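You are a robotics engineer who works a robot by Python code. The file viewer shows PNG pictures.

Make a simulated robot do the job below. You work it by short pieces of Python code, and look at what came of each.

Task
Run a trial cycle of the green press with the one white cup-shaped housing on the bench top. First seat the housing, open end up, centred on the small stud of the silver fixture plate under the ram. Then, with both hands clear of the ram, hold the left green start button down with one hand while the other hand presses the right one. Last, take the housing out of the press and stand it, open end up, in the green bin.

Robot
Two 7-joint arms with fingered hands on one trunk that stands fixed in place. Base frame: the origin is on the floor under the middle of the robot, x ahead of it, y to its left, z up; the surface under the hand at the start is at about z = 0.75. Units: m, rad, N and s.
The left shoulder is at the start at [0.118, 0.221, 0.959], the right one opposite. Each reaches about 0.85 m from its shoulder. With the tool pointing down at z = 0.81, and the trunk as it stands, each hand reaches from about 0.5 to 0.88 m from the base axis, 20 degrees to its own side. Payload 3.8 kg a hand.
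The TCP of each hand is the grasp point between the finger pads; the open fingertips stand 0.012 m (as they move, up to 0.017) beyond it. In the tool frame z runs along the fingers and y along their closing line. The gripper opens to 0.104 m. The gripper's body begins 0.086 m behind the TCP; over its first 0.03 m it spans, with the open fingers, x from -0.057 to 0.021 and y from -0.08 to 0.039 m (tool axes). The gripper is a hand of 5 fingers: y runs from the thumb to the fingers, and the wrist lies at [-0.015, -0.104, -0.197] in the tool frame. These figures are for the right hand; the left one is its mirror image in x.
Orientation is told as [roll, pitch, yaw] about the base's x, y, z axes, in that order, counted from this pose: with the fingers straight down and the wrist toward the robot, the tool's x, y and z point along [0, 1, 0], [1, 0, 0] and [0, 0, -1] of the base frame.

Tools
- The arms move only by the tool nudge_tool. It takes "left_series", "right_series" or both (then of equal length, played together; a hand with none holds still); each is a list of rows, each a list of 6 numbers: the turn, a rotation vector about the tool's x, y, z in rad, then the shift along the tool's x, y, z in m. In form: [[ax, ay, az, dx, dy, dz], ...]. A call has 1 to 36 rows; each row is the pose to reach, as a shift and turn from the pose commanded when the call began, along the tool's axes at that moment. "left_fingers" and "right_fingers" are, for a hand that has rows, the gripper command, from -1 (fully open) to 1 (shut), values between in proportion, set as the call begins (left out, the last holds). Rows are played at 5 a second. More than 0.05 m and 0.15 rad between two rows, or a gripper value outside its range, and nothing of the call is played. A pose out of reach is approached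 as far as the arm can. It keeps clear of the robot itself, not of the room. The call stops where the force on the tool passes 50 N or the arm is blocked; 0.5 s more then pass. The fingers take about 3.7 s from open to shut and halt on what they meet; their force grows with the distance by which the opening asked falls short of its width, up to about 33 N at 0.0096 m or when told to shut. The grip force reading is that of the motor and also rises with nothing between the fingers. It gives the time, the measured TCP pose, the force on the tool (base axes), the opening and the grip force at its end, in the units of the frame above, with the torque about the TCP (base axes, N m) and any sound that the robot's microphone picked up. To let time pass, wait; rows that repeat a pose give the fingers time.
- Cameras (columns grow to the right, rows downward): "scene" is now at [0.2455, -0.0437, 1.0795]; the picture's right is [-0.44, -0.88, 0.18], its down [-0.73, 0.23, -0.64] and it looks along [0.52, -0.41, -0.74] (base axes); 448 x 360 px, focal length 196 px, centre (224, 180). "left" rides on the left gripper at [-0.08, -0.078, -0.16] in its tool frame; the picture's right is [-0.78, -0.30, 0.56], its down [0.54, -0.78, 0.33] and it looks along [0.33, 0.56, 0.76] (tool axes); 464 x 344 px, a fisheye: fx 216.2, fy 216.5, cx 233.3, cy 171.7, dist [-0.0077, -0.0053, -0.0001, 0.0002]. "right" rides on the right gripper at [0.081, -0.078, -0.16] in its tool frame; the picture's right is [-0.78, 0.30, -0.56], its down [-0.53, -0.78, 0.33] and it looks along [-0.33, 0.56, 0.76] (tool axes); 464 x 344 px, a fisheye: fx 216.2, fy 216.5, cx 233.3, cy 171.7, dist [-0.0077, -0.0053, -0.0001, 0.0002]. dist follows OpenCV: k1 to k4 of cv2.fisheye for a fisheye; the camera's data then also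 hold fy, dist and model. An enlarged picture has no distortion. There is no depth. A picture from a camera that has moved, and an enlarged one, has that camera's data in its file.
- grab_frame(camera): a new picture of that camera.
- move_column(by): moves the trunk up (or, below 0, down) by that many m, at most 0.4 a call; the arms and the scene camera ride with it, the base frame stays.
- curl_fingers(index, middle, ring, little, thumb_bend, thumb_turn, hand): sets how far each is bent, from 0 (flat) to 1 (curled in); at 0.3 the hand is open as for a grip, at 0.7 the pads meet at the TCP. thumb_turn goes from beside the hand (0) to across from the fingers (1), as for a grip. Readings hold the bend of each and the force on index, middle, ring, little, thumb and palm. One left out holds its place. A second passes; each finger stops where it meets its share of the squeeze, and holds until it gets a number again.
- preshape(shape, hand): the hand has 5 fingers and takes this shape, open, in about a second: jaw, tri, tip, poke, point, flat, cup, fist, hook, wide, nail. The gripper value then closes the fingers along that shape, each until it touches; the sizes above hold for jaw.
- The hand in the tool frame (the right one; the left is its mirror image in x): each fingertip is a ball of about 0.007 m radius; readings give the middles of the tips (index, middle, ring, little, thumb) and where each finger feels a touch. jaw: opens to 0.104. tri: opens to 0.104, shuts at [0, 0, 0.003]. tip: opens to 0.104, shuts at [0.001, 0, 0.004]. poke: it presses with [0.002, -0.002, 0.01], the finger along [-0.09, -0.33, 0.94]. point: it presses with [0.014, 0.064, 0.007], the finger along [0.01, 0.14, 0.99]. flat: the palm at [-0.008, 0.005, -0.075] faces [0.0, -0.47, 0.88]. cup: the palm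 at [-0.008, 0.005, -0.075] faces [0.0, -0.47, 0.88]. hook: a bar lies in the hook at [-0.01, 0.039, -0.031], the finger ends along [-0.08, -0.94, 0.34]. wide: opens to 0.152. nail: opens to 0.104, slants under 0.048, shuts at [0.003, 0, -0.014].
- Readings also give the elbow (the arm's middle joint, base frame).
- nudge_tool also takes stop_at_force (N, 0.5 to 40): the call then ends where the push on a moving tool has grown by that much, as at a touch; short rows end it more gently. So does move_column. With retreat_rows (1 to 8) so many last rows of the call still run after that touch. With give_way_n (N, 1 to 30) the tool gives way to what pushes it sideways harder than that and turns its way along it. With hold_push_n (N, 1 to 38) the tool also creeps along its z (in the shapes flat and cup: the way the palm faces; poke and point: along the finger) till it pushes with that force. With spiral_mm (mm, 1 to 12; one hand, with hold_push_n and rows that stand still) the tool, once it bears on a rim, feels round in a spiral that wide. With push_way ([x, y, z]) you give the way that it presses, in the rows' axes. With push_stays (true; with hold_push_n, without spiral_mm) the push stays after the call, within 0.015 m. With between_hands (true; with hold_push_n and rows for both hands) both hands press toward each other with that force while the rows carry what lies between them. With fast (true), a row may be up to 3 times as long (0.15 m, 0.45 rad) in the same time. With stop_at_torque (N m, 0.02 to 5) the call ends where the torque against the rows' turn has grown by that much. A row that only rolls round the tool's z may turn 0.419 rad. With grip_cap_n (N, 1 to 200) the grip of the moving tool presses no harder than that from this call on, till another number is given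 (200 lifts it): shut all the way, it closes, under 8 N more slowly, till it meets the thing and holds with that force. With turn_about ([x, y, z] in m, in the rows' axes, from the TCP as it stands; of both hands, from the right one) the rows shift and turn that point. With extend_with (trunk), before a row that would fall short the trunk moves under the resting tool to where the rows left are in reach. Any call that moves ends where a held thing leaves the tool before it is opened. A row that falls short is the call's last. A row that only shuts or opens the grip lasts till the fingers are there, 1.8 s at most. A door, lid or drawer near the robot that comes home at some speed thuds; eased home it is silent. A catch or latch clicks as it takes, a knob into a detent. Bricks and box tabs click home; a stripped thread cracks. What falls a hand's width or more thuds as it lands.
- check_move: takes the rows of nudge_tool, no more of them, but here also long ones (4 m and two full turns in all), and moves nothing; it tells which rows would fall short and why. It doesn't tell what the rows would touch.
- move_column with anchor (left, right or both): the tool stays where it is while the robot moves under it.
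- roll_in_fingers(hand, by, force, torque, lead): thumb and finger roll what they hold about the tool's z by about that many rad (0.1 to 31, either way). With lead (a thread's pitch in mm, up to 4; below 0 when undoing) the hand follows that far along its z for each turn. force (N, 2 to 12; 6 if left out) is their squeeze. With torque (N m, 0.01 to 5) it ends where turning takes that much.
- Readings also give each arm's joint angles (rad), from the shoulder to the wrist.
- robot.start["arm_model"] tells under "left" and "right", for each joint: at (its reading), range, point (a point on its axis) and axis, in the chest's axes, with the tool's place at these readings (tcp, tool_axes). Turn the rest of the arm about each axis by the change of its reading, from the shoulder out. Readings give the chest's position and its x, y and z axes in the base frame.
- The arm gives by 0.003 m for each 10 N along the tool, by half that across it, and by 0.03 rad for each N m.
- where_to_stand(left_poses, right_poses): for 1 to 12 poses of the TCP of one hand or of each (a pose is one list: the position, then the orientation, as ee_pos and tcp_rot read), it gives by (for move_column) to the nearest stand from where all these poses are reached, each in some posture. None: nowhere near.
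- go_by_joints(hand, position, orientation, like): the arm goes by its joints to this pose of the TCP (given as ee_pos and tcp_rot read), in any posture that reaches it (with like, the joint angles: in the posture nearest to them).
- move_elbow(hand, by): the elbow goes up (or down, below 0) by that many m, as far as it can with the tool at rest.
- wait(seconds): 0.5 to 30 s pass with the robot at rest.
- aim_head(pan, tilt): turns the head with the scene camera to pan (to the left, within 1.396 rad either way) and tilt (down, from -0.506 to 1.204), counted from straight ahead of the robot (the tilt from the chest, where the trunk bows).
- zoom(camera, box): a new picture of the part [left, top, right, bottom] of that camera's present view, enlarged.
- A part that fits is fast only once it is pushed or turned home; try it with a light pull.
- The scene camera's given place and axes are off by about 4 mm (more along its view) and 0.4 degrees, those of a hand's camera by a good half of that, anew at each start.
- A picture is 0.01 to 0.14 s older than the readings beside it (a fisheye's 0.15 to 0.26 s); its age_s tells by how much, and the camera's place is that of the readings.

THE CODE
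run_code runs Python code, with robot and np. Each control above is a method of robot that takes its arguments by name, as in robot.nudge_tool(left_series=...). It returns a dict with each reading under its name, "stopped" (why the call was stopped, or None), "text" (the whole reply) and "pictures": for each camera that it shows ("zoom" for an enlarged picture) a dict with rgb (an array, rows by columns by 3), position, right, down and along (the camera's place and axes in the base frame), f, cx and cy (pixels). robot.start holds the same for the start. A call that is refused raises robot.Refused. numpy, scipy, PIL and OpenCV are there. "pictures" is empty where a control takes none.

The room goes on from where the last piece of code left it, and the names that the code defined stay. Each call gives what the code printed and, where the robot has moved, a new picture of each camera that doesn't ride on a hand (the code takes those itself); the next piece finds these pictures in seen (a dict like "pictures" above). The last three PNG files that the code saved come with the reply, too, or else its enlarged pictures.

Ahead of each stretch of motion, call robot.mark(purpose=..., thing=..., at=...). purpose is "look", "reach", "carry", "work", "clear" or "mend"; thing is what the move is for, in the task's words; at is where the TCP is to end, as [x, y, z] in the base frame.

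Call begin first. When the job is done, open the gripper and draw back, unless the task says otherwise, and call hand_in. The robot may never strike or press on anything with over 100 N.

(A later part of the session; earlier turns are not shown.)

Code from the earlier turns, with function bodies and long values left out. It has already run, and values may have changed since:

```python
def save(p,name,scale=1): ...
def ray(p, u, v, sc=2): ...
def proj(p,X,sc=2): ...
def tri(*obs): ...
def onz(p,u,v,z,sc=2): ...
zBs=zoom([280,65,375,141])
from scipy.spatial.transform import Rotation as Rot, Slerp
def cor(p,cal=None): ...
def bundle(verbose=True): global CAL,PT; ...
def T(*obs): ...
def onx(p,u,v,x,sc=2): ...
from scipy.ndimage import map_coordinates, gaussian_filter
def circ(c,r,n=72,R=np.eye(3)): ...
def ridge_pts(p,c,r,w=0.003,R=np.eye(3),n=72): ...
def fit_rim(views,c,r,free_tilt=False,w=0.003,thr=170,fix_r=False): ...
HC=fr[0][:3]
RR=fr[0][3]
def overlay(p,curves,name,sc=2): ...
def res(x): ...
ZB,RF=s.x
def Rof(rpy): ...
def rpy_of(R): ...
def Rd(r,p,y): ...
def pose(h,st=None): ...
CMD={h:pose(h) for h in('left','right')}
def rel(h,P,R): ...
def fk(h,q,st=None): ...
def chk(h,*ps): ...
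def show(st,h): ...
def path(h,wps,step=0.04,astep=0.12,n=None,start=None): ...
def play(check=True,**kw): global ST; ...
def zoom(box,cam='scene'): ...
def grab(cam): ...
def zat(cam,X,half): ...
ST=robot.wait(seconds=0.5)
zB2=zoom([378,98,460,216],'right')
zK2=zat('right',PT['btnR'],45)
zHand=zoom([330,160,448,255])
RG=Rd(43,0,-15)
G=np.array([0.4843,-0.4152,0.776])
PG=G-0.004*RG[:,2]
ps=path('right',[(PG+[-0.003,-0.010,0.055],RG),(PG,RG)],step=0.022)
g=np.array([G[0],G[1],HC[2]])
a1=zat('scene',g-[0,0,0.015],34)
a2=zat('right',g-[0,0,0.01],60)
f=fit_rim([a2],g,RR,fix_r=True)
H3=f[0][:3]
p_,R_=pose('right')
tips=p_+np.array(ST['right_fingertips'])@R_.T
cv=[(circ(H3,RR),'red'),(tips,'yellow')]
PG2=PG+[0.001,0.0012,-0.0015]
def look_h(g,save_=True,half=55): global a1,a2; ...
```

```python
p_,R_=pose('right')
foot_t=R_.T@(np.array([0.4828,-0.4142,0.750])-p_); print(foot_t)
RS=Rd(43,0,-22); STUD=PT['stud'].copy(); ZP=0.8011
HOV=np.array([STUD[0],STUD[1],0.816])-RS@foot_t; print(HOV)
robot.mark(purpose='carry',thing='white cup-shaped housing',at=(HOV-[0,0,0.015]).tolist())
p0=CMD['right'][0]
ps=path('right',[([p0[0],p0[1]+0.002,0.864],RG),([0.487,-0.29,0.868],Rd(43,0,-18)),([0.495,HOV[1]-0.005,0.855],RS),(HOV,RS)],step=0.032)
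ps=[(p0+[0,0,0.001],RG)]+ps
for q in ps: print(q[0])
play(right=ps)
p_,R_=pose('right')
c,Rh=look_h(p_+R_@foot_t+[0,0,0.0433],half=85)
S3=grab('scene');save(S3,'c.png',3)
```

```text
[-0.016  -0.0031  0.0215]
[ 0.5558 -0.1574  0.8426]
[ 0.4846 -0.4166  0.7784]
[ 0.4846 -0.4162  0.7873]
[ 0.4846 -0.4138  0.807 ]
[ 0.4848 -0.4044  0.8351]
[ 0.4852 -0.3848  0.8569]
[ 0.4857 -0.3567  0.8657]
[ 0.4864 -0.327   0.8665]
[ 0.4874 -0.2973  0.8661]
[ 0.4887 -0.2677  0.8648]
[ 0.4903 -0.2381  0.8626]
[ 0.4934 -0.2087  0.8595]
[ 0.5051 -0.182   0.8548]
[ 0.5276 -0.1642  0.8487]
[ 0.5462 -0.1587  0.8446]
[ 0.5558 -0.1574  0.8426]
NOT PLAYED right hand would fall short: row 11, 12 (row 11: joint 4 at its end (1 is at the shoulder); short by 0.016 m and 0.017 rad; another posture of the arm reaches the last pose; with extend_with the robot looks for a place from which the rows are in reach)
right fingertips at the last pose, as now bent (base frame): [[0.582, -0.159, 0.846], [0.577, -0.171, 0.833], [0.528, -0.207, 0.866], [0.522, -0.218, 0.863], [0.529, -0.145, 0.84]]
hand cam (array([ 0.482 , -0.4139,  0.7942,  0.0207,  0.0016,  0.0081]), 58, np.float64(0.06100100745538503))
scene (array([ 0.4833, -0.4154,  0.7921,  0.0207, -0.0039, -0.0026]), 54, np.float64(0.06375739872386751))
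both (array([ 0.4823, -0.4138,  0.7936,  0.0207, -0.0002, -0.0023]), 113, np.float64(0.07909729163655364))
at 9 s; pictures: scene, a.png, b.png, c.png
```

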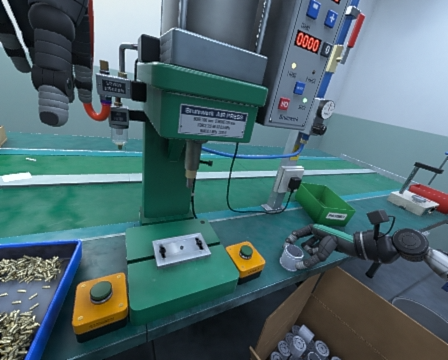

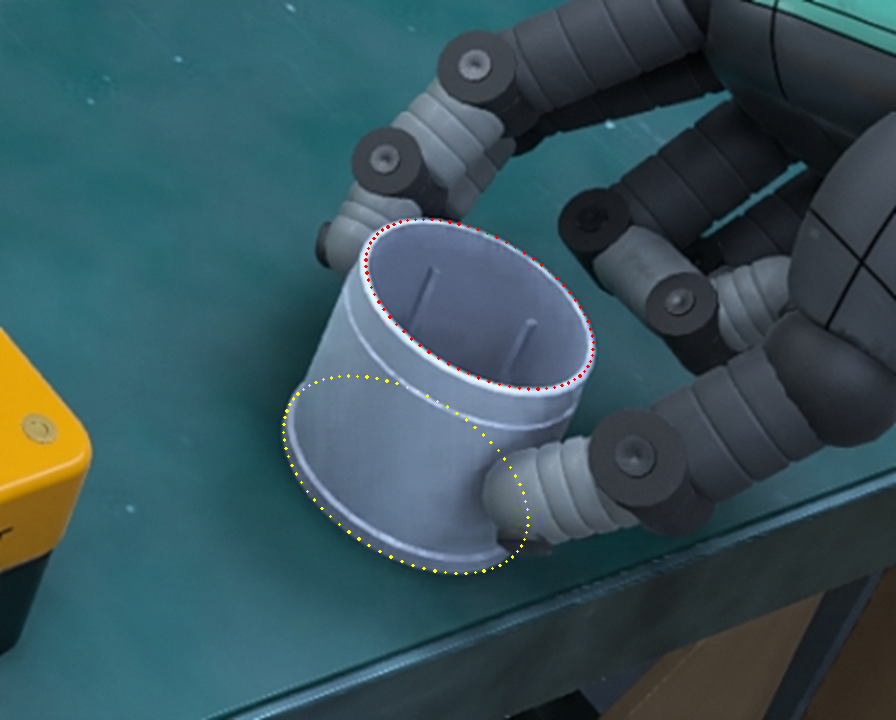

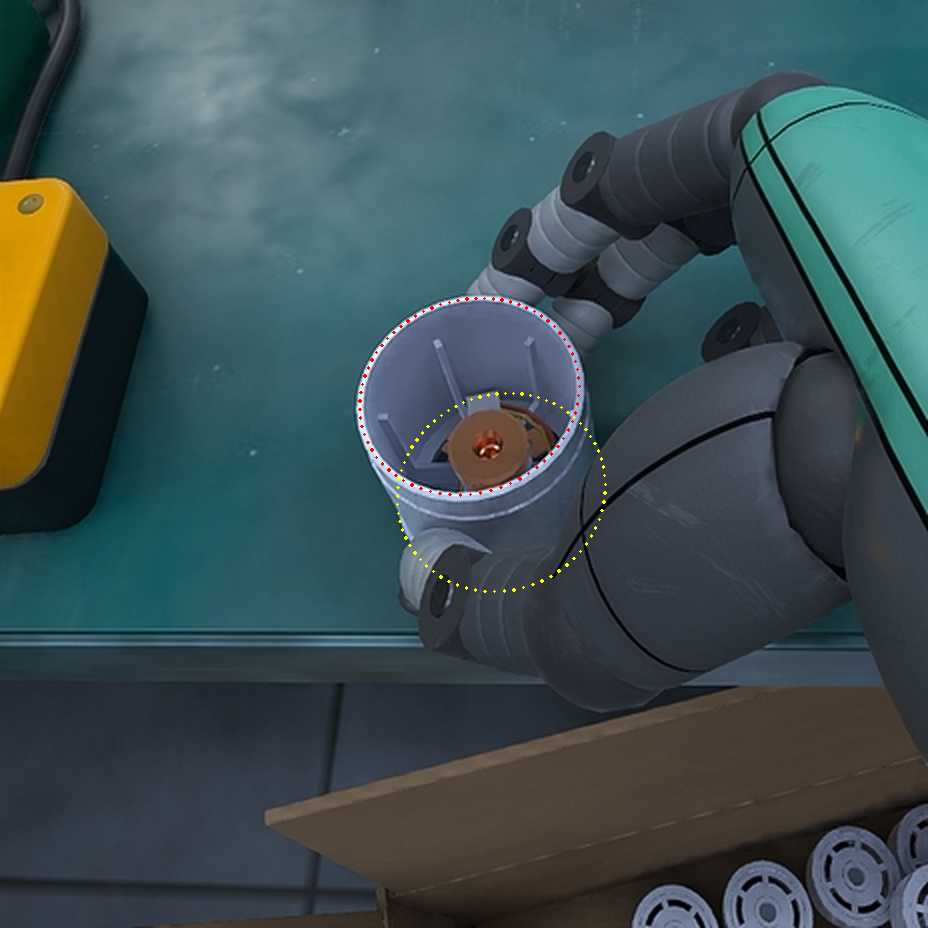

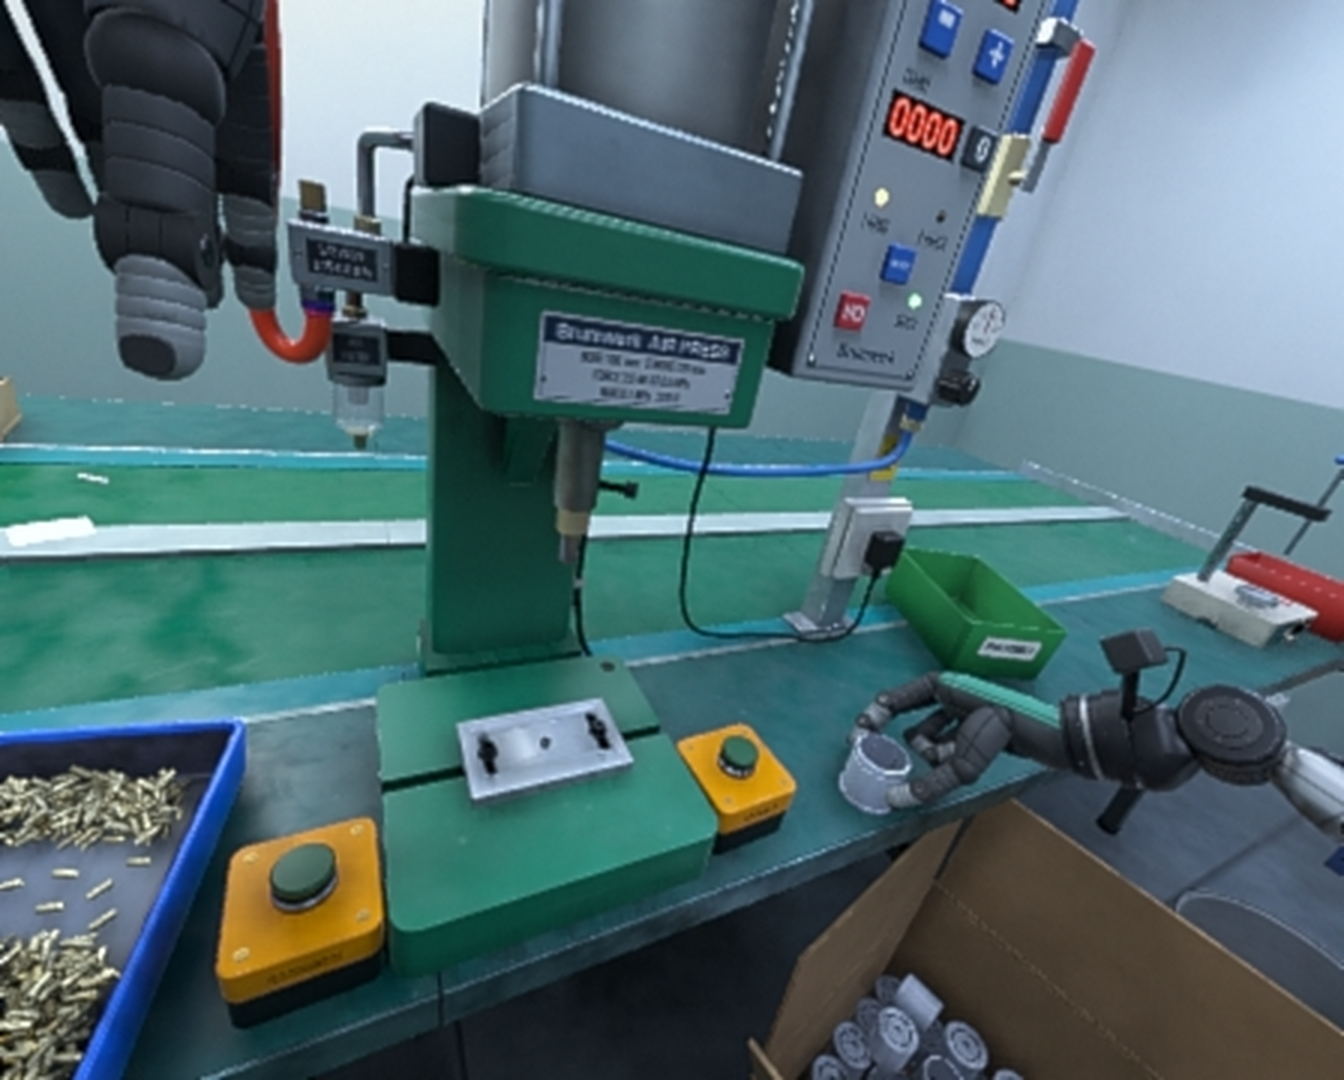

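```python
RS=Rd(43,0,-18)
HOV=np.array([STUD[0],STUD[1],0.816])-RS@foot_t; print(HOV)
robot.mark(purpose='carry',thing='white cup-shaped housing',at=(HOV-[0,0,0.015]).tolist())
ps=path('right',[([p0[0],p0[1]+0.002,0.864],RG),([0.505,-0.29,0.868],RG),([0.530,HOV[1]-0.012,0.858],RS),(HOV,RS)],step=0.032)
ps=[(p0+[0,0,0.001],RG)]+ps
for q in ps: print(q[0],q[0]+q[1]@foot_t)
if play(right=ps):
    p_,R_=pose('right')
    c,Rh=look_h(p_+R_@foot_t+[0,0,0.0433],half=85)
    S3=grab('scene');save(S3,'c.png',3)
```

```text
[ 0.5561 -0.1573  0.8426]
[ 0.4846 -0.4166  0.7784] [ 0.4823 -0.413   0.7518]
[ 0.4846 -0.4162  0.7876] [ 0.4824 -0.4125  0.761 ]
[ 0.485  -0.4136  0.8078] [ 0.4827 -0.4099  0.7812]
[ 0.4865 -0.4036  0.8365] [ 0.4842 -0.3999  0.8099]
[ 0.4898 -0.3827  0.8581] [ 0.4876 -0.379   0.8315]
[ 0.4946 -0.3538  0.8659] [ 0.4923 -0.3502  0.8393]
[ 0.4996 -0.3237  0.8666] [ 0.4974 -0.32    0.84  ]
[ 0.505  -0.2936  0.8663] [ 0.5028 -0.2899  0.8397]
[ 0.5107 -0.2635  0.8652] [ 0.5085 -0.2598  0.8387]
[ 0.5167 -0.2336  0.8633] [ 0.5145 -0.2299  0.8367]
[ 0.5241 -0.2041  0.8601] [ 0.5219 -0.2004  0.8335]
[ 0.536  -0.1768  0.854 ] [ 0.534  -0.173   0.8274]
[ 0.5483 -0.1622  0.8471] [ 0.5463 -0.1584  0.8205]
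[ 0.5561 -0.1573  0.8426] [ 0.554  -0.1535  0.816 ]
right rows 14 err [-0.0018 -0.0001 -0.0014] [ 0.0017  0.0036 -0.0008]
t 12.6 stopped None
  right_ee_pos [0.5543, -0.1574, 0.8412]
  right_tcp_rot [0.751, 0.004, -0.315]
  right_contact_force [-0.5, 1.0, -1.0]
  right_torque [0.01, -0.01, 0.04]
  right_finger_gap 0.0352
  right_gripper_force 16.6
  right_shape tri
  right_bend [0.57, 0.58, 1.0, 1.0, 0.55, 1.0]
  right_finger forces [7.7, 7.5, 0.1, 0.0, 15.1, 0.0]
  right_fingertips [[0.0089, 0.0238, 0.0043], [-0.008, 0.0243, 0.004], [-0.0245, -0.0043, -0.0653], [-0.0365, -0.0062, -0.0712], [0.0, -0.0282, 0.0036]]
  right_touch [[0.0076, 0.0187, 0.0037], [-0.0073, 0.0195, 0.0049], None, None, [-0.0002, -0.0226, 0.0036]]
  right_joint angles [-0.819, 1.717, 1.265, 2.349, 1.061, -0.777, 1.745]
  right_elbow [0.1895, -0.506, 0.9731]
  right joints allow a turn about the tool's z of [2.443, -0.524]
  chest position [0.0817, 0.0002, 0.9734]
  chest axes [[0.9228, 0.0001, -0.3853], [0.0, 1.0, 0.0002], [0.3853, -0.0002, 0.9228]]
hand cam (array([ 0.551 , -0.1569,  0.8627,  0.0207,  0.0094,  0.0005]), 6, np.float64(0.01889866492784191))
scene (array([ 0.525 , -0.1465,  0.8817,  0.0207,  0.0091,  0.0269]), 12, np.float64(0.03928428400334569))
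both (array([ 0.5628, -0.1501,  0.841 ,  0.0207,  0.002 , -0.093 ]), 8, np.float64(0.048423289524868185))
at 13 s; pictures: scene, a.png, b.png, c.png
```

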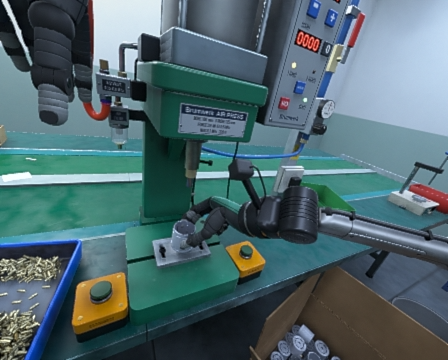

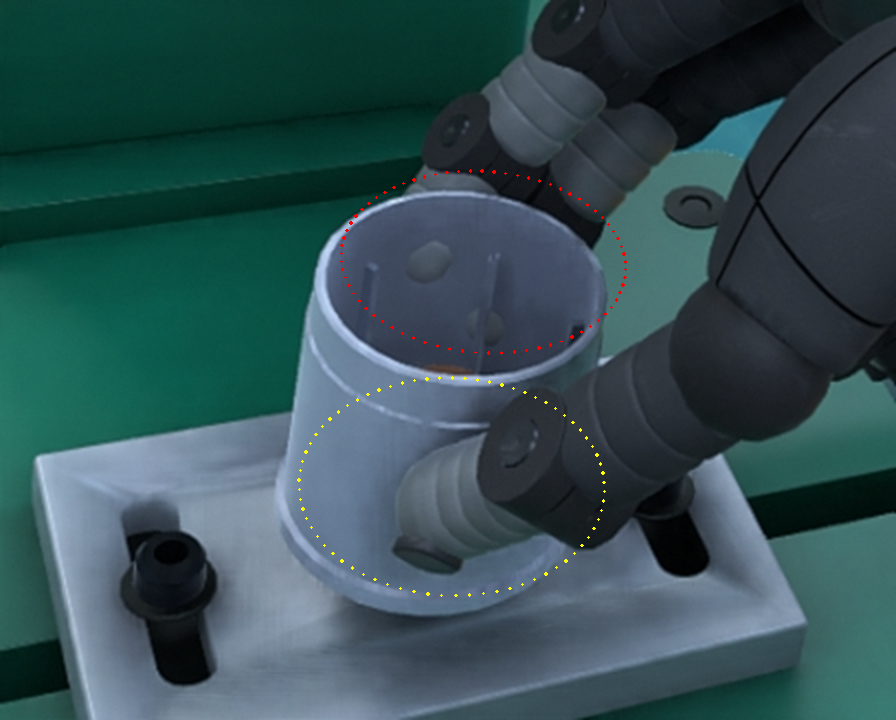

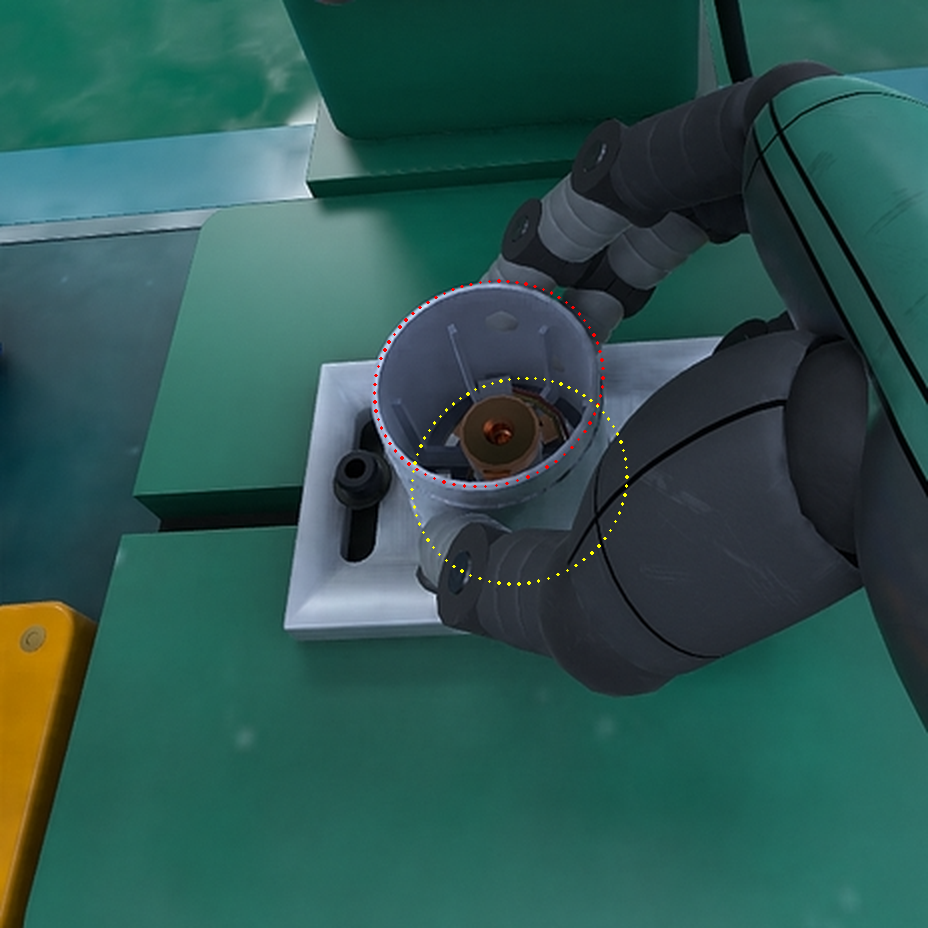

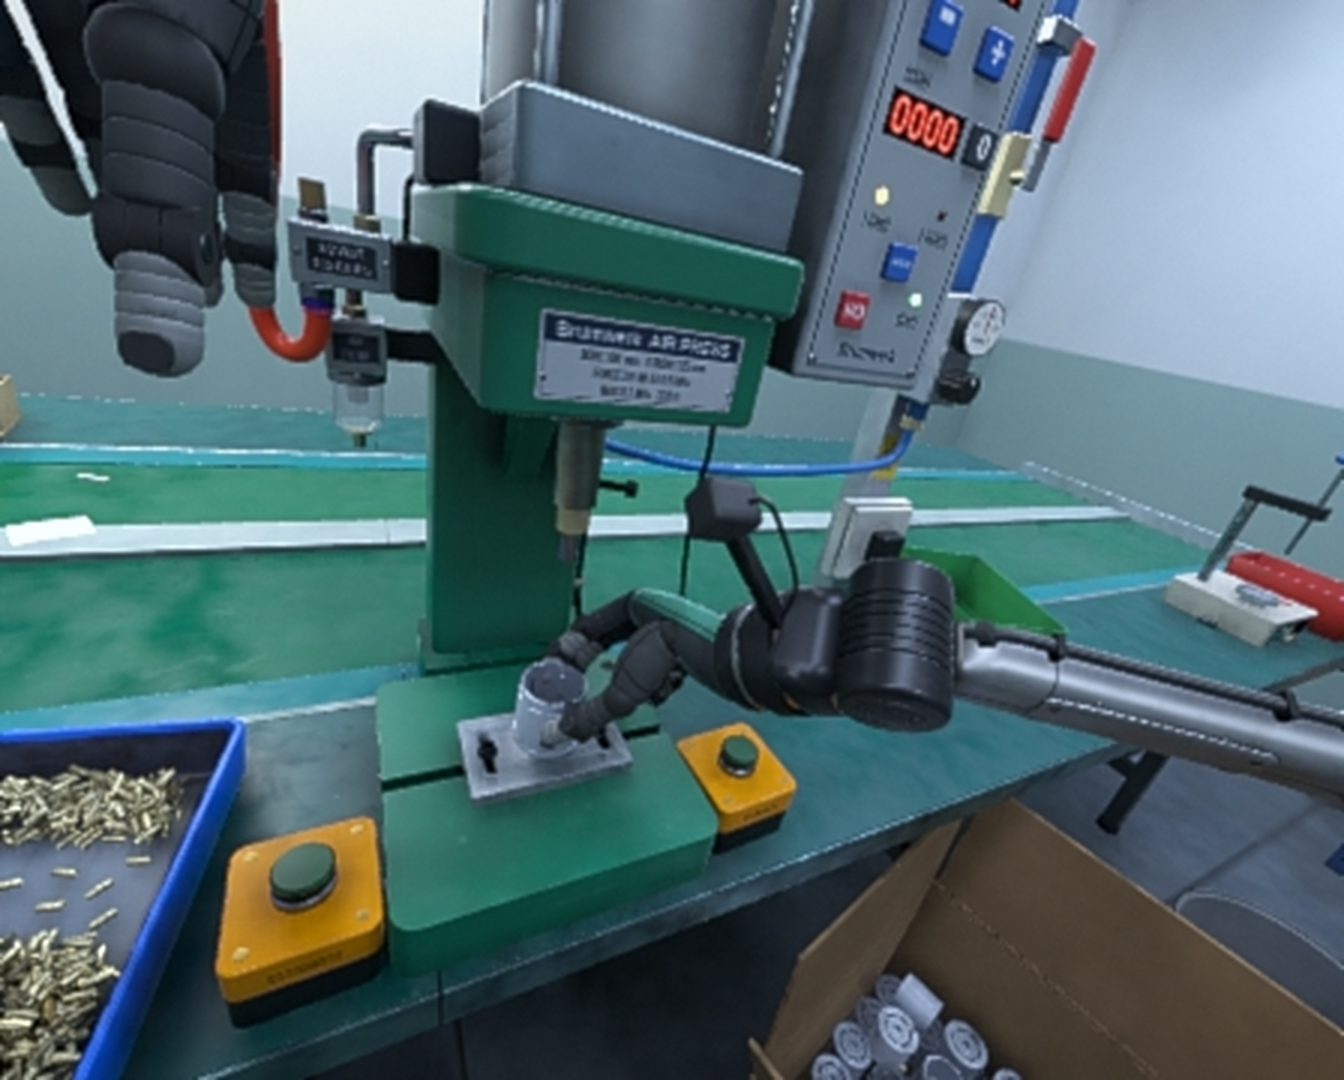

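```python
def ridge_pts(p,c,r,w=0.003,R=np.eye(3),n=72):
    q=cor(p); im=p['rgb'].astype(float).min(2); g=gaussian_filter(im,0.8)-gaussian_filter(im,3)
    rr=np.linspace(r-w,r+w,61)
    UV=np.array([proj(q,circ(c,x,n,R),1) for x in rr])
    V=map_coordinates(g,[UV[...,1],UV[...,0]],order=1); V2=map_coordinates(gaussian_filter(im,0.8),[UV[...,1],UV[...,0]],order=1)
    i=(V+V2).argmax(0); j=np.arange(n)
    return UV[i,j],np.where(V[i,j]>8,255,0)
g=p_+R_@foot_t+[0,0,0.0433]; print(g)
a1=zat('scene',g-[0,0,0.035],36); a2=zat('right',g-[0,0,0.01],60); a3=zat('right',g-[0,0,0.01],85); a4=zat('left',g-[0,0,0.03],36)
f2=fit_rim([a2],g,RR,True,fix_r=True,w=0.002); print(f2)
f1=fit_rim([a1],g,RR,True,fix_r=True,w=0.002); print(f1)
fb=fit_rim([a1,a2],g,RR,True,fix_r=True,w=0.002); print(fb)
def curves(x):
    Rh=Rot.from_rotvec([x[4],x[5],0]).as_matrix(); c=x[:3]
    return [(circ(c,RR,R=Rh),'red'),(circ(c-0.0433*Rh[:,2],RF,R=Rh),'yellow'),(np.array([PT[k] for k in ('stud','FL','FR','BL','BR','boltL','boltR','spot1','spot2')]),'magenta')]
overlay(a1,curves(f1[0]),'a.png');overlay(a2,curves(f2[0]),'b.png');overlay(a4,curves(f1[0]),'c.png')
```

```text
[ 0.5521 -0.1536  0.8579]
(array([ 0.5551, -0.1548,  0.855 ,  0.0207,  0.0277, -0.0288]), 69, np.float64(0.06323235471217617))
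(array([ 0.5547, -0.1553,  0.8555,  0.0207,  0.0274, -0.0233]), 68, np.float64(0.0747816224684443))
(array([ 0.5546, -0.1551,  0.8557,  0.0207,  0.0281, -0.0223]), 138, np.float64(0.13026923546012245))
at 13 s; pictures: a.png, b.png, c.png
```

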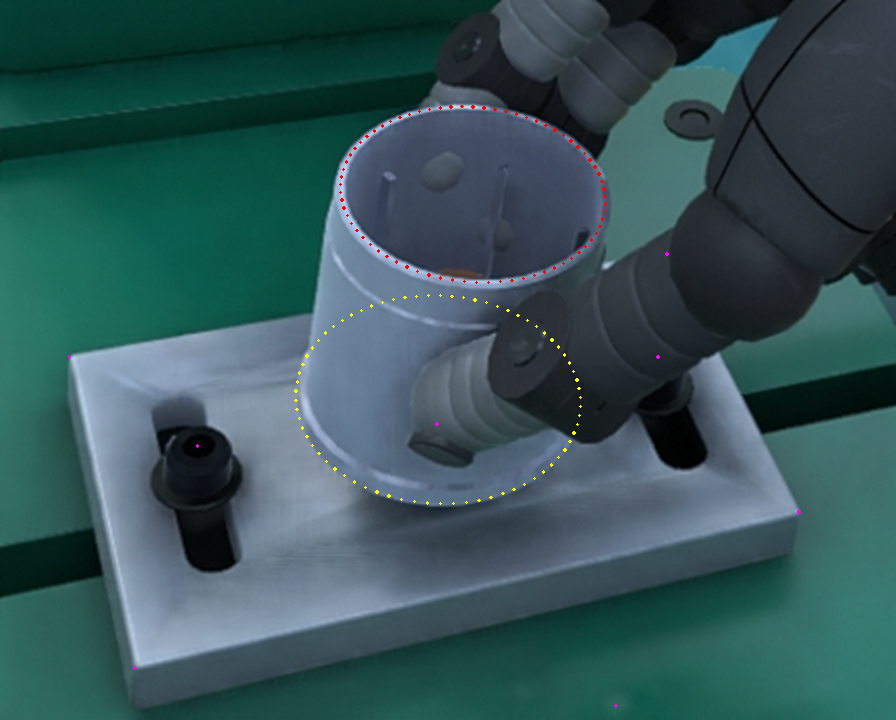

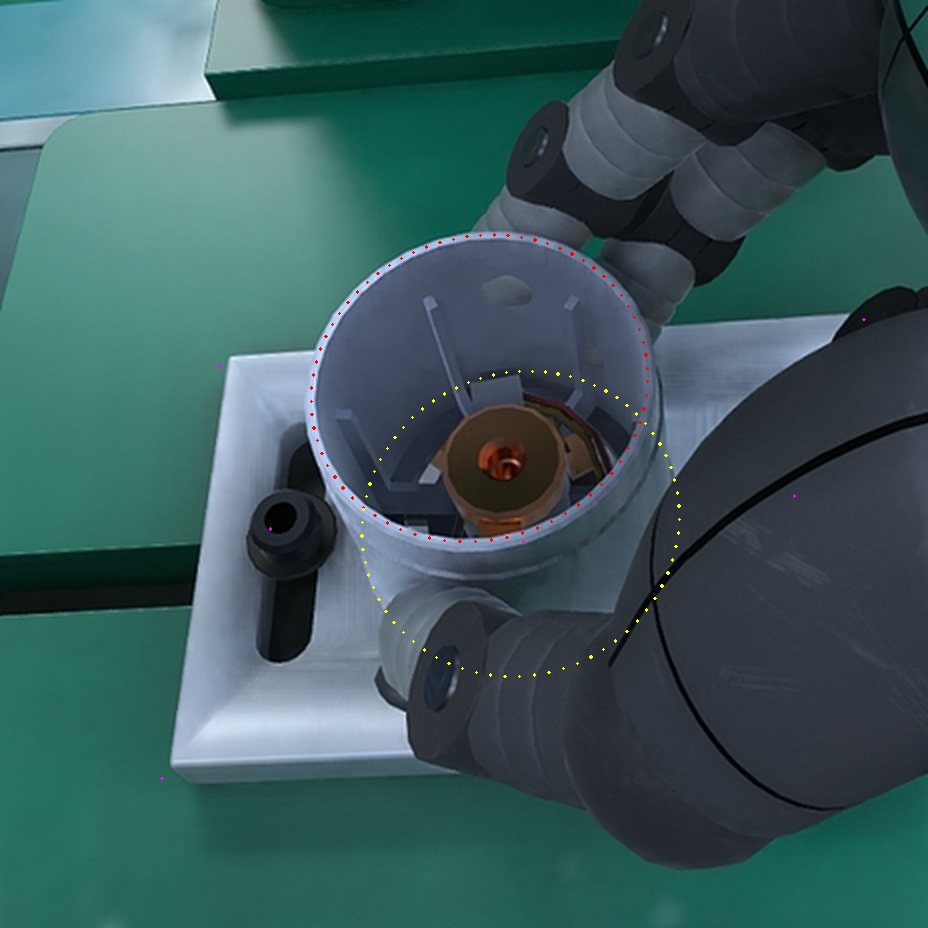

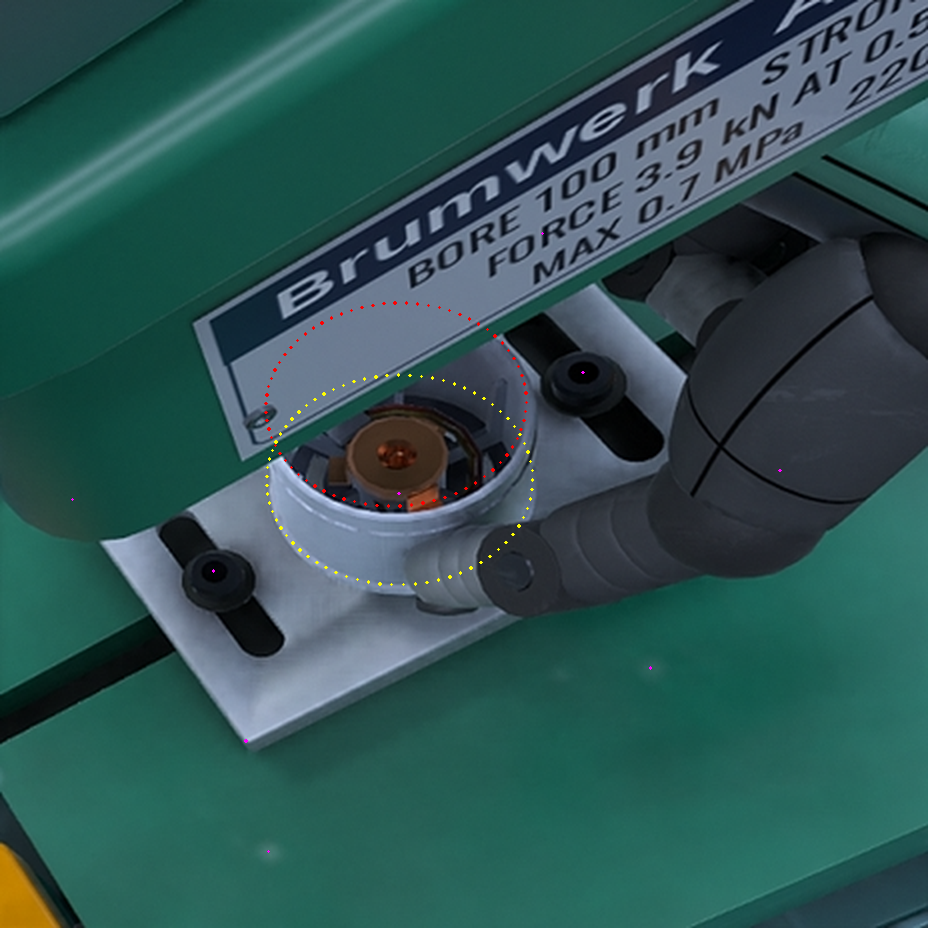

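```python
ST=robot.wait(seconds=0.5); show(ST,'right')
g=f1[0][:3]
a1=zat('scene',g-[0,0,0.035],36); a2=zat('right',g-[0,0,0.01],60); a4=zat('left',g-[0,0,0.03],36)
f2=fit_rim([a2],g,RR,True,fix_r=True,w=0.002); print(f2)
f1=fit_rim([a1],g,RR,True,fix_r=True,w=0.002); print(f1)
fb=fit_rim([a1,a2],g,RR,True,fix_r=True,w=0.002); print(fb)
overlay(a1,curves(f1[0]),'a.png');overlay(a2,curves(f2[0]),'b.png');overlay(a4,curves(f1[0]),'c.png')
```

```text
t 13.1 stopped None
  right_ee_pos [0.5541, -0.1561, 0.8411]
  right_tcp_rot [0.75, 0.003, -0.316]
  right_contact_force [0.7, 0.3, 0.9]
  right_mean force [-0.3, 0.07, 0.04]
  right_torque [-0.03, 0.01, 0.04]
  right_finger_gap 0.0347
  right_gripper_force 15.8
  right_shape tri
  right_bend [0.57, 0.58, 1.0, 1.0, 0.55, 1.0]
  right_finger forces [7.2, 7.4, 0.0, 0.1, 14.3, 0.0]
  right_fingertips [[0.0089, 0.0238, 0.0043], [-0.008, 0.0243, 0.004], [-0.0254, -0.0037, -0.0642], [-0.0372, -0.0042, -0.0716], [0.0006, -0.0277, 0.0023]]
  right_touch [[0.0087, 0.0192, 0.0032], [-0.007, 0.0189, 0.0062], None, None, [0.002, -0.0229, 0.0041]]
  right_joint angles [-0.817, 1.719, 1.265, 2.351, 1.058, -0.78, 1.751]
  right_elbow [0.1895, -0.506, 0.9731]
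  chest position [0.0818, 0.0003, 0.9734]
  chest axes [[0.9227, 0.0, -0.3855], [0.0, 1.0, 0.0001], [0.3855, -0.0001, 0.9227]]
(array([ 0.5539, -0.1536,  0.8555,  0.0207,  0.0316, -0.0193]), 67, np.float64(0.05514846224306813))
(array([ 0.555 , -0.1541,  0.8553,  0.0207,  0.0206,  0.0052]), 72, np.float64(0.07200506794545827))
(array([ 0.5535, -0.1536,  0.8565,  0.0207,  0.025 ,  0.0081]), 140, np.float64(0.12145268788987458))
at 13 s; pictures: scene, a.png, b.png, c.png
```

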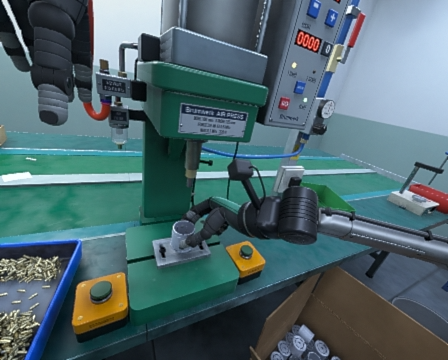

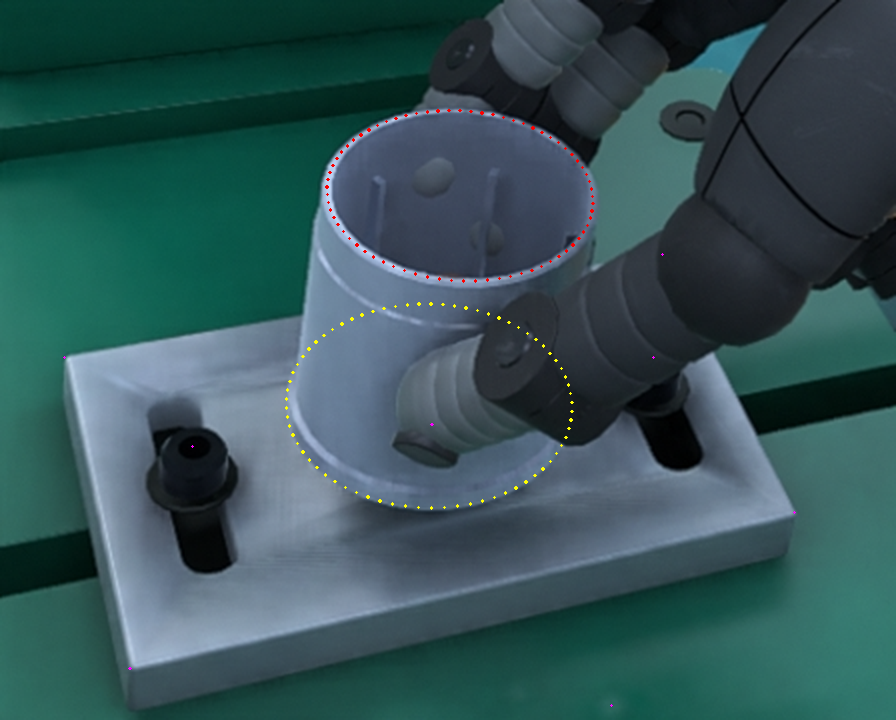

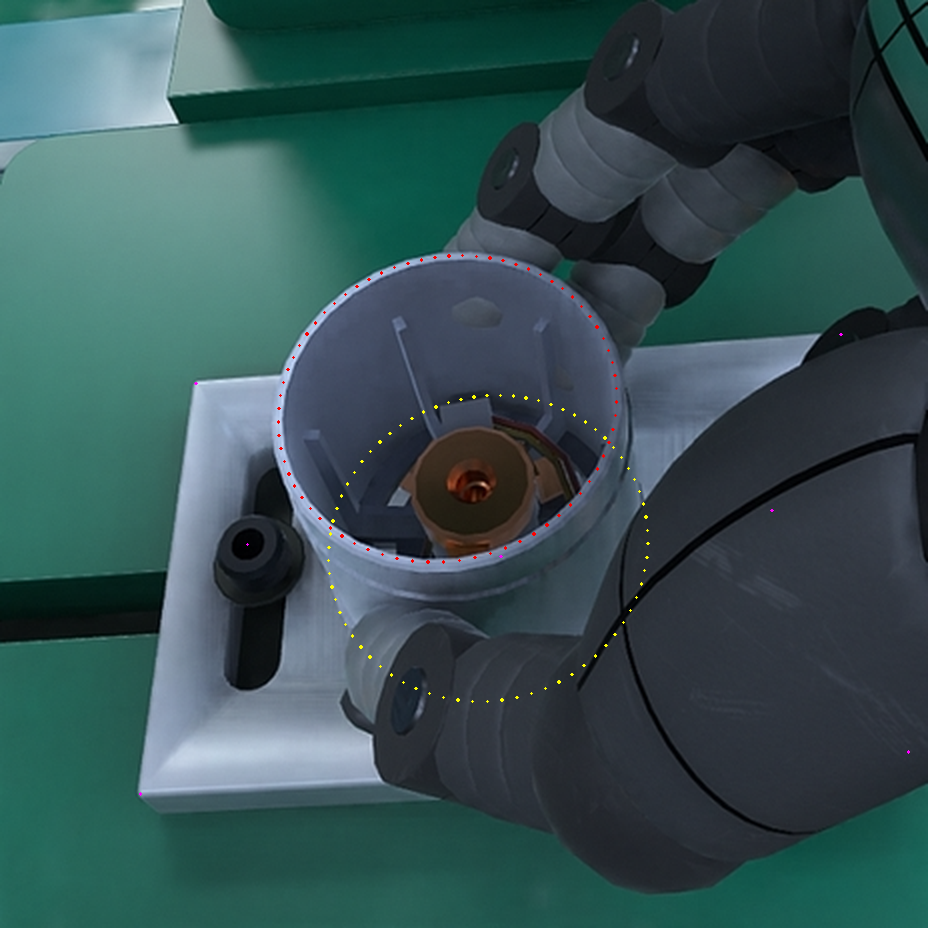

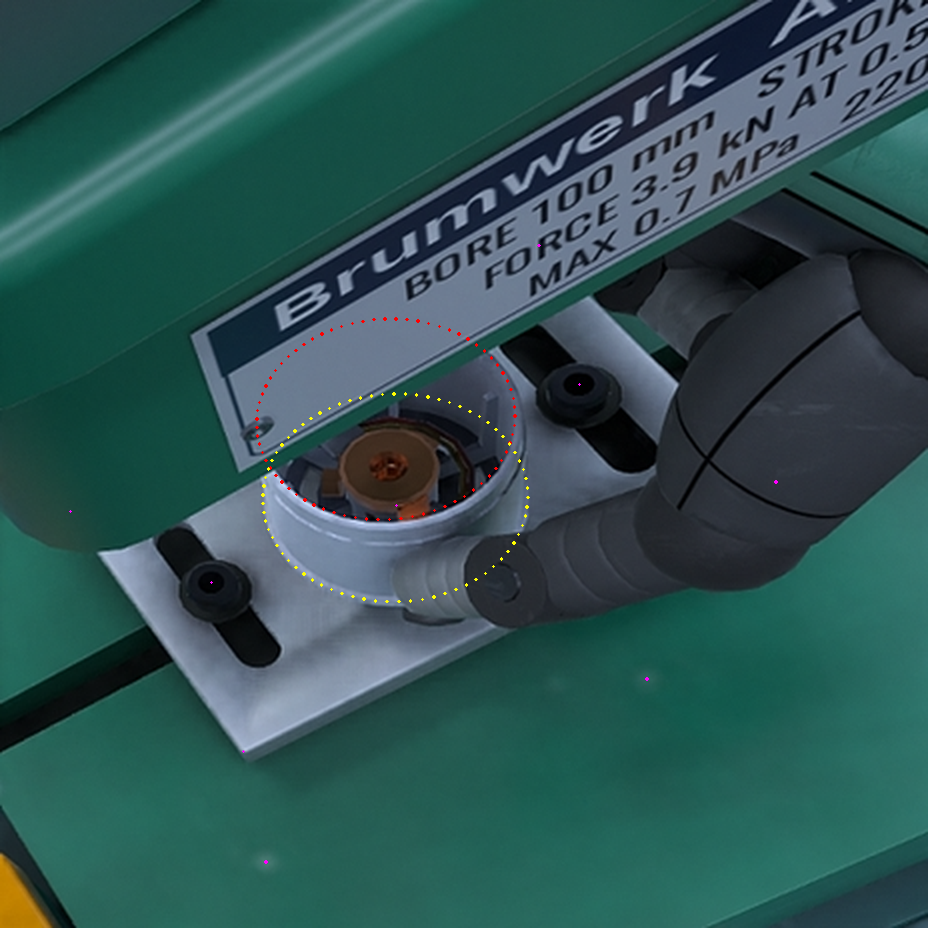

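```python
print('brass',T((a2,471,482),(a4,388,465)))
pc,Rc=CMD['right']; pm,_=pose('right')
dR=Rot.from_rotvec([-0.024,0,0]).as_matrix(); rim=np.array([0.5538,-0.1537,0.8562])
dp=rim+dR@(pm-rim)-pm+np.array([-0.0003,0.0004,0]); print(dp)
RS2=dR@Rc
robot.mark(purpose='carry',thing='white cup-shaped housing',at=(pm+dp-[0,0,0.012]).tolist())
ps=[(pc+dp-[0,0,d],RS2) for d in (0.002,0.004,0.006,0.008,0.010,0.012,0.0135,0.015,0.016)]
play(right=ps,stop_at_force=4)
def look3(g):
    global a1,a2,a4,f1,f2,fb
    a1=zat('scene',g-[0,0,0.03],36); a2=zat('right',g-[0,0,0.01],60); a4=zat('left',g-[0,0,0.03],36)
    f2=fit_rim([a2],g,RR,True,fix_r=True,w=0.0025); print(f2)
    f1=fit_rim([a1],g,RR,True,fix_r=True,w=0.0025); print(f1)
    fb=fit_rim([a1,a2],g,RR,True,fix_r=True,w=0.0025); print(fb)
    ideal=np.r_[STUD[:2],ZP+0.0433,RR,0,0]
    overlay(a1,curves(ideal),'a.png');overlay(a2,curves(ideal),'b.png');overlay(a4,curves(ideal),'c.png')
look3(rim+pose('right')[0]-pm)
```

```text
brass (array([ 0.5537, -0.1531,  0.8331]), array([0.0001, 0.0001]))
[-0.0003  0.      0.0001]
right rows 9 err [-0.0004 -0.      0.0028] [ 0.0008  0.0012 -0.0009]
t 15.6 stopped stopped in row 9 (right hand): the force on the tool changed by as much as was asked; the commanded pose now lies on the row's line, as far along as the tool got
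  right_ee_pos [0.5554, -0.1573, 0.8295]
  right_tcp_rot [0.728, -0.006, -0.315]
  right_contact_force [-0.2, 0.0, 3.0]
  right_torque [0.0, -0.01, 0.03]
  right_finger_gap 0.0344
  right_gripper_force 16.2
  right_shape tri
  right_bend [0.57, 0.58, 1.0, 1.0, 0.55, 1.0]
  right_finger forces [7.4, 7.0, 0.0, 0.0, 14.5, 0.0]
  right_fingertips [[0.0089, 0.0238, 0.0043], [-0.0097, 0.023, 0.0037], [-0.0254, -0.0037, -0.0642], [-0.0372, -0.0042, -0.0716], [0.0006, -0.0277, 0.0023]]
  right_touch [[0.0083, 0.02, 0.0027], [-0.008, 0.019, 0.005], None, None, [0.0022, -0.0233, 0.0034]]
  right_joint angles [-0.829, 1.728, 1.243, 2.353, 1.005, -0.777, 1.766]
  right_elbow [0.1913, -0.5076, 0.9735]
  right joints allow a turn about the tool's z of [2.443, -0.524]
  chest position [0.0815, 0.0004, 0.9734]
  chest axes [[0.9228, 0.0, -0.3852], [0.0, 1.0, 0.0], [0.3852, 0.0, 0.9228]]
  stopped in row 9 (right hand) the force on the tool changed by as much as was asked; the commanded pose now lies on the row's line, as far along as the tool got
(array([ 0.5546, -0.1536,  0.8437,  0.0207,  0.0025, -0.0063]), 71, np.float64(0.052600466953139226))
(array([ 0.5562, -0.1546,  0.8431,  0.0207,  0.0028, -0.0033]), 66, np.float64(0.08575966341264549))
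(array([ 0.5538, -0.1539,  0.8453,  0.0207,  0.0008,  0.0075]), 136, np.float64(0.09931897930658129))
at 16 s; pictures: scene, a.png, b.png, c.png
```

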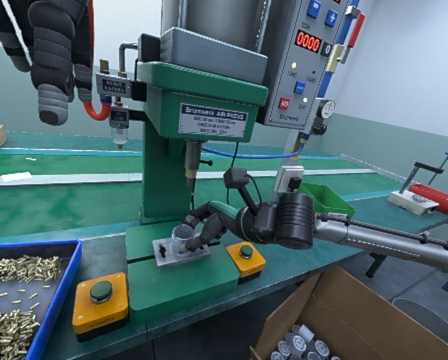

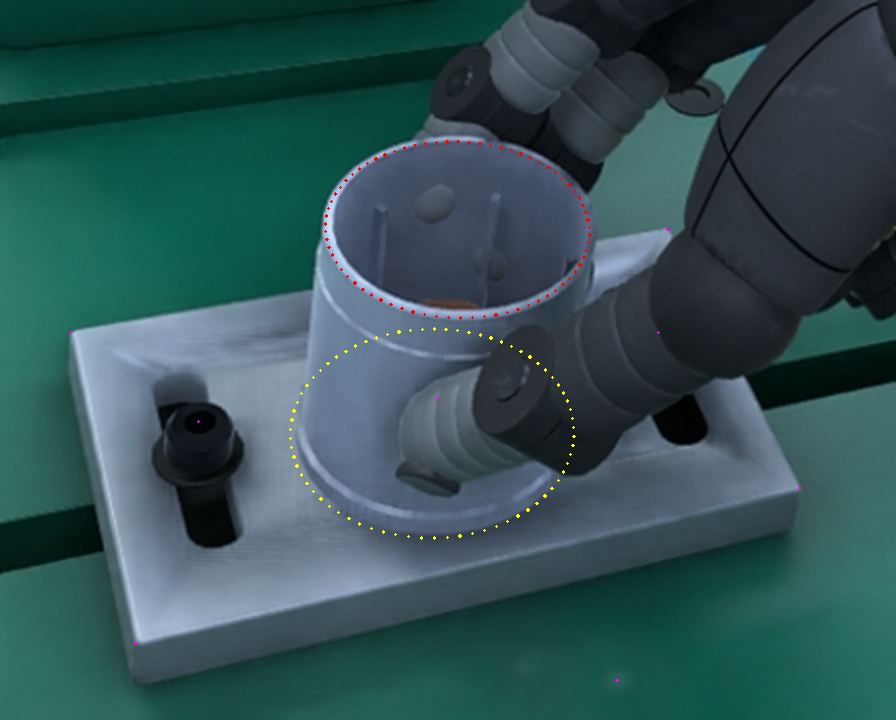

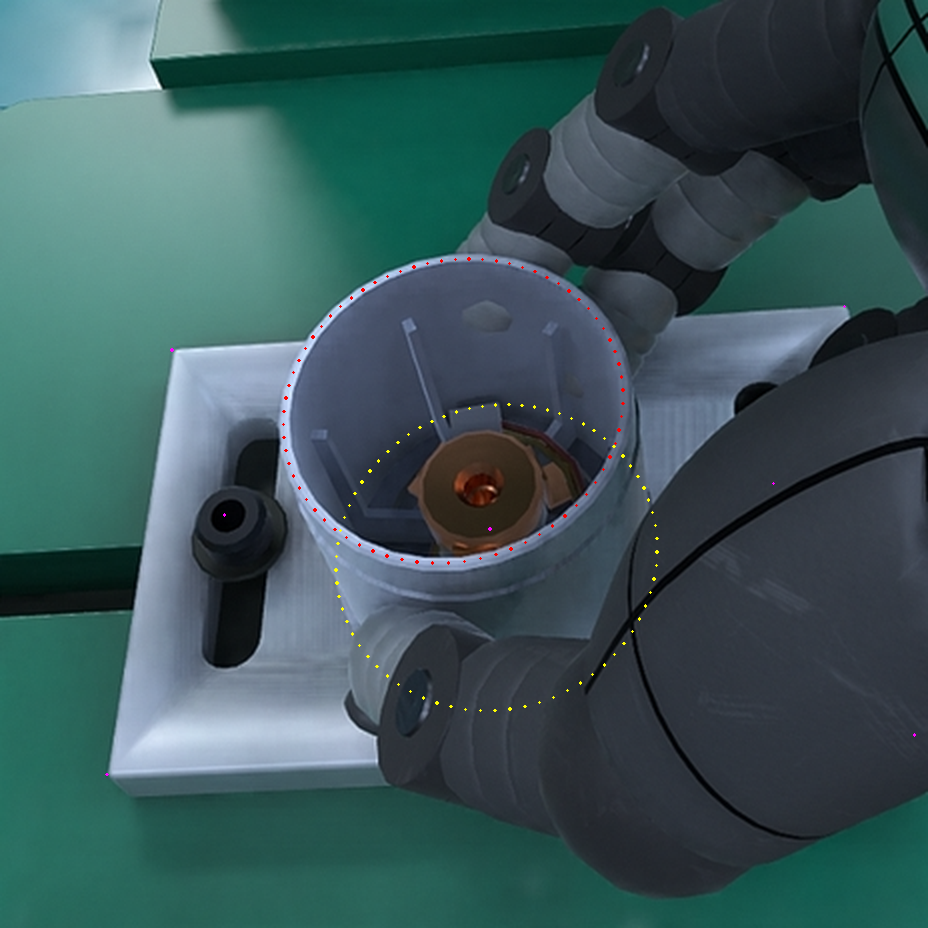

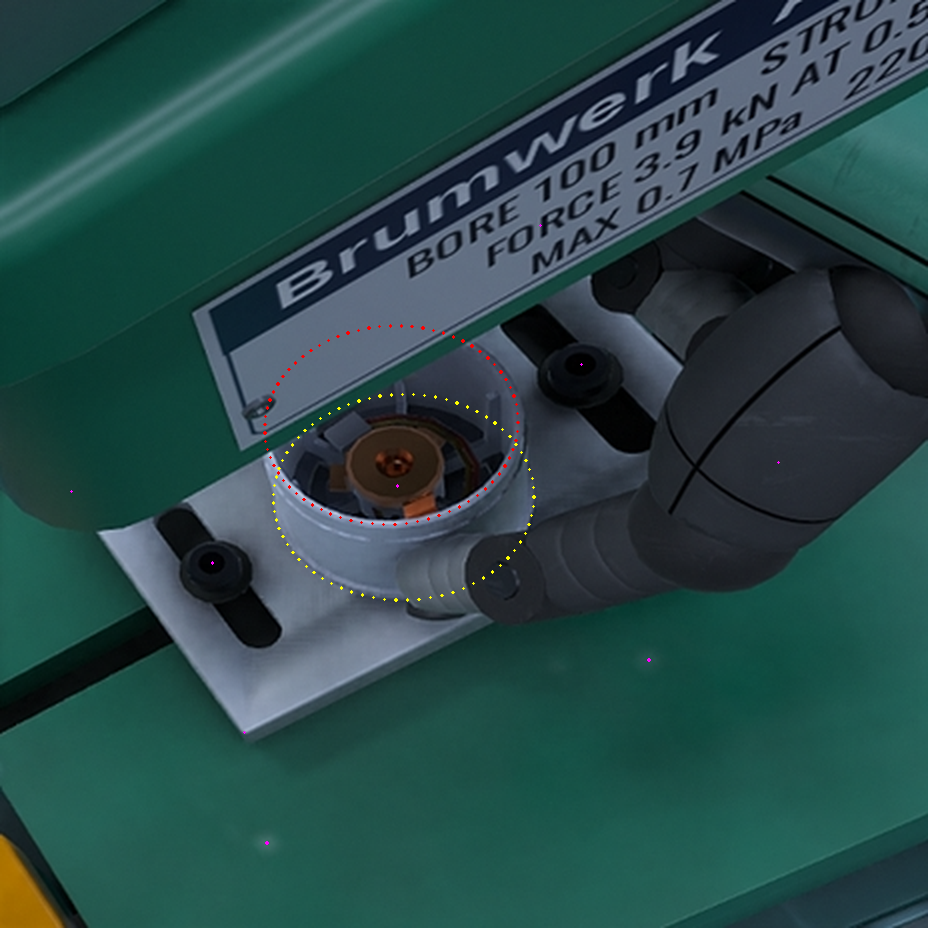

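```python
SEAT=pose('right')
RBR=Rd(15,-10,12); RBL=Rd(-5,-12,-15)
print(RBR@[-0.09,-0.33,0.94],RBL@[0.09,-0.33,0.94])
BR_=PT['btnR']-RBR@[0.002,-0.002,0.01]; BL_=PT['btnL']-RBL@[-0.002,-0.002,0.01]
up=np.array([0,0,1.])
robot.mark(purpose='clear',thing='white cup-shaped housing',at=(BR_+0.035*up).tolist())
pc,Rc=CMD['right']
play(right=[(pc,Rc)],right_fingers=-0.35)
```

```text
[-0.1922  0.119  -0.9744] [-0.1202  0.0402 -0.9922]
right rows 1 err [-0.0006 -0.0002  0.0001] [-0.0041  0.0003 -0.001 ]
t 17.3 stopped None
  right_ee_pos [0.5548, -0.1575, 0.8296]
  right_tcp_rot [0.724, -0.007, -0.316]
  right_contact_force [0.0, -0.5, -0.3]
  right_mean force [0.17, 0.14, 0.62]
  right_torque [-0.04, 0.01, -0.01]
  right_finger_gap 0.0711
  right_gripper_force 0.1
  right_shape tri
  right_bend [0.43, 0.43, 0.96, 0.96, 0.43, 0.99]
  right_finger forces [0.0, 0.0, 0.0, 0.0, 0.1, 0.1]
  right_fingertips [[0.0096, 0.0421, 0.0033], [-0.0087, 0.0422, 0.0041], [-0.0254, -0.007, -0.0561], [-0.0362, -0.0082, -0.0616], [-0.0004, -0.043, 0.0033]]
  right_joint angles [-0.829, 1.728, 1.243, 2.353, 1.005, -0.778, 1.768]
  right_elbow [0.1913, -0.5076, 0.9735]
  right joints allow a turn about the tool's z of [2.443, -0.524]
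  chest position [0.0818, 0.0003, 0.9734]
  chest axes [[0.9227, 0.0, -0.3855], [0.0, 1.0, 0.0001], [0.3855, -0.0001, 0.9227]]
at 17 s; pictures: scene
```

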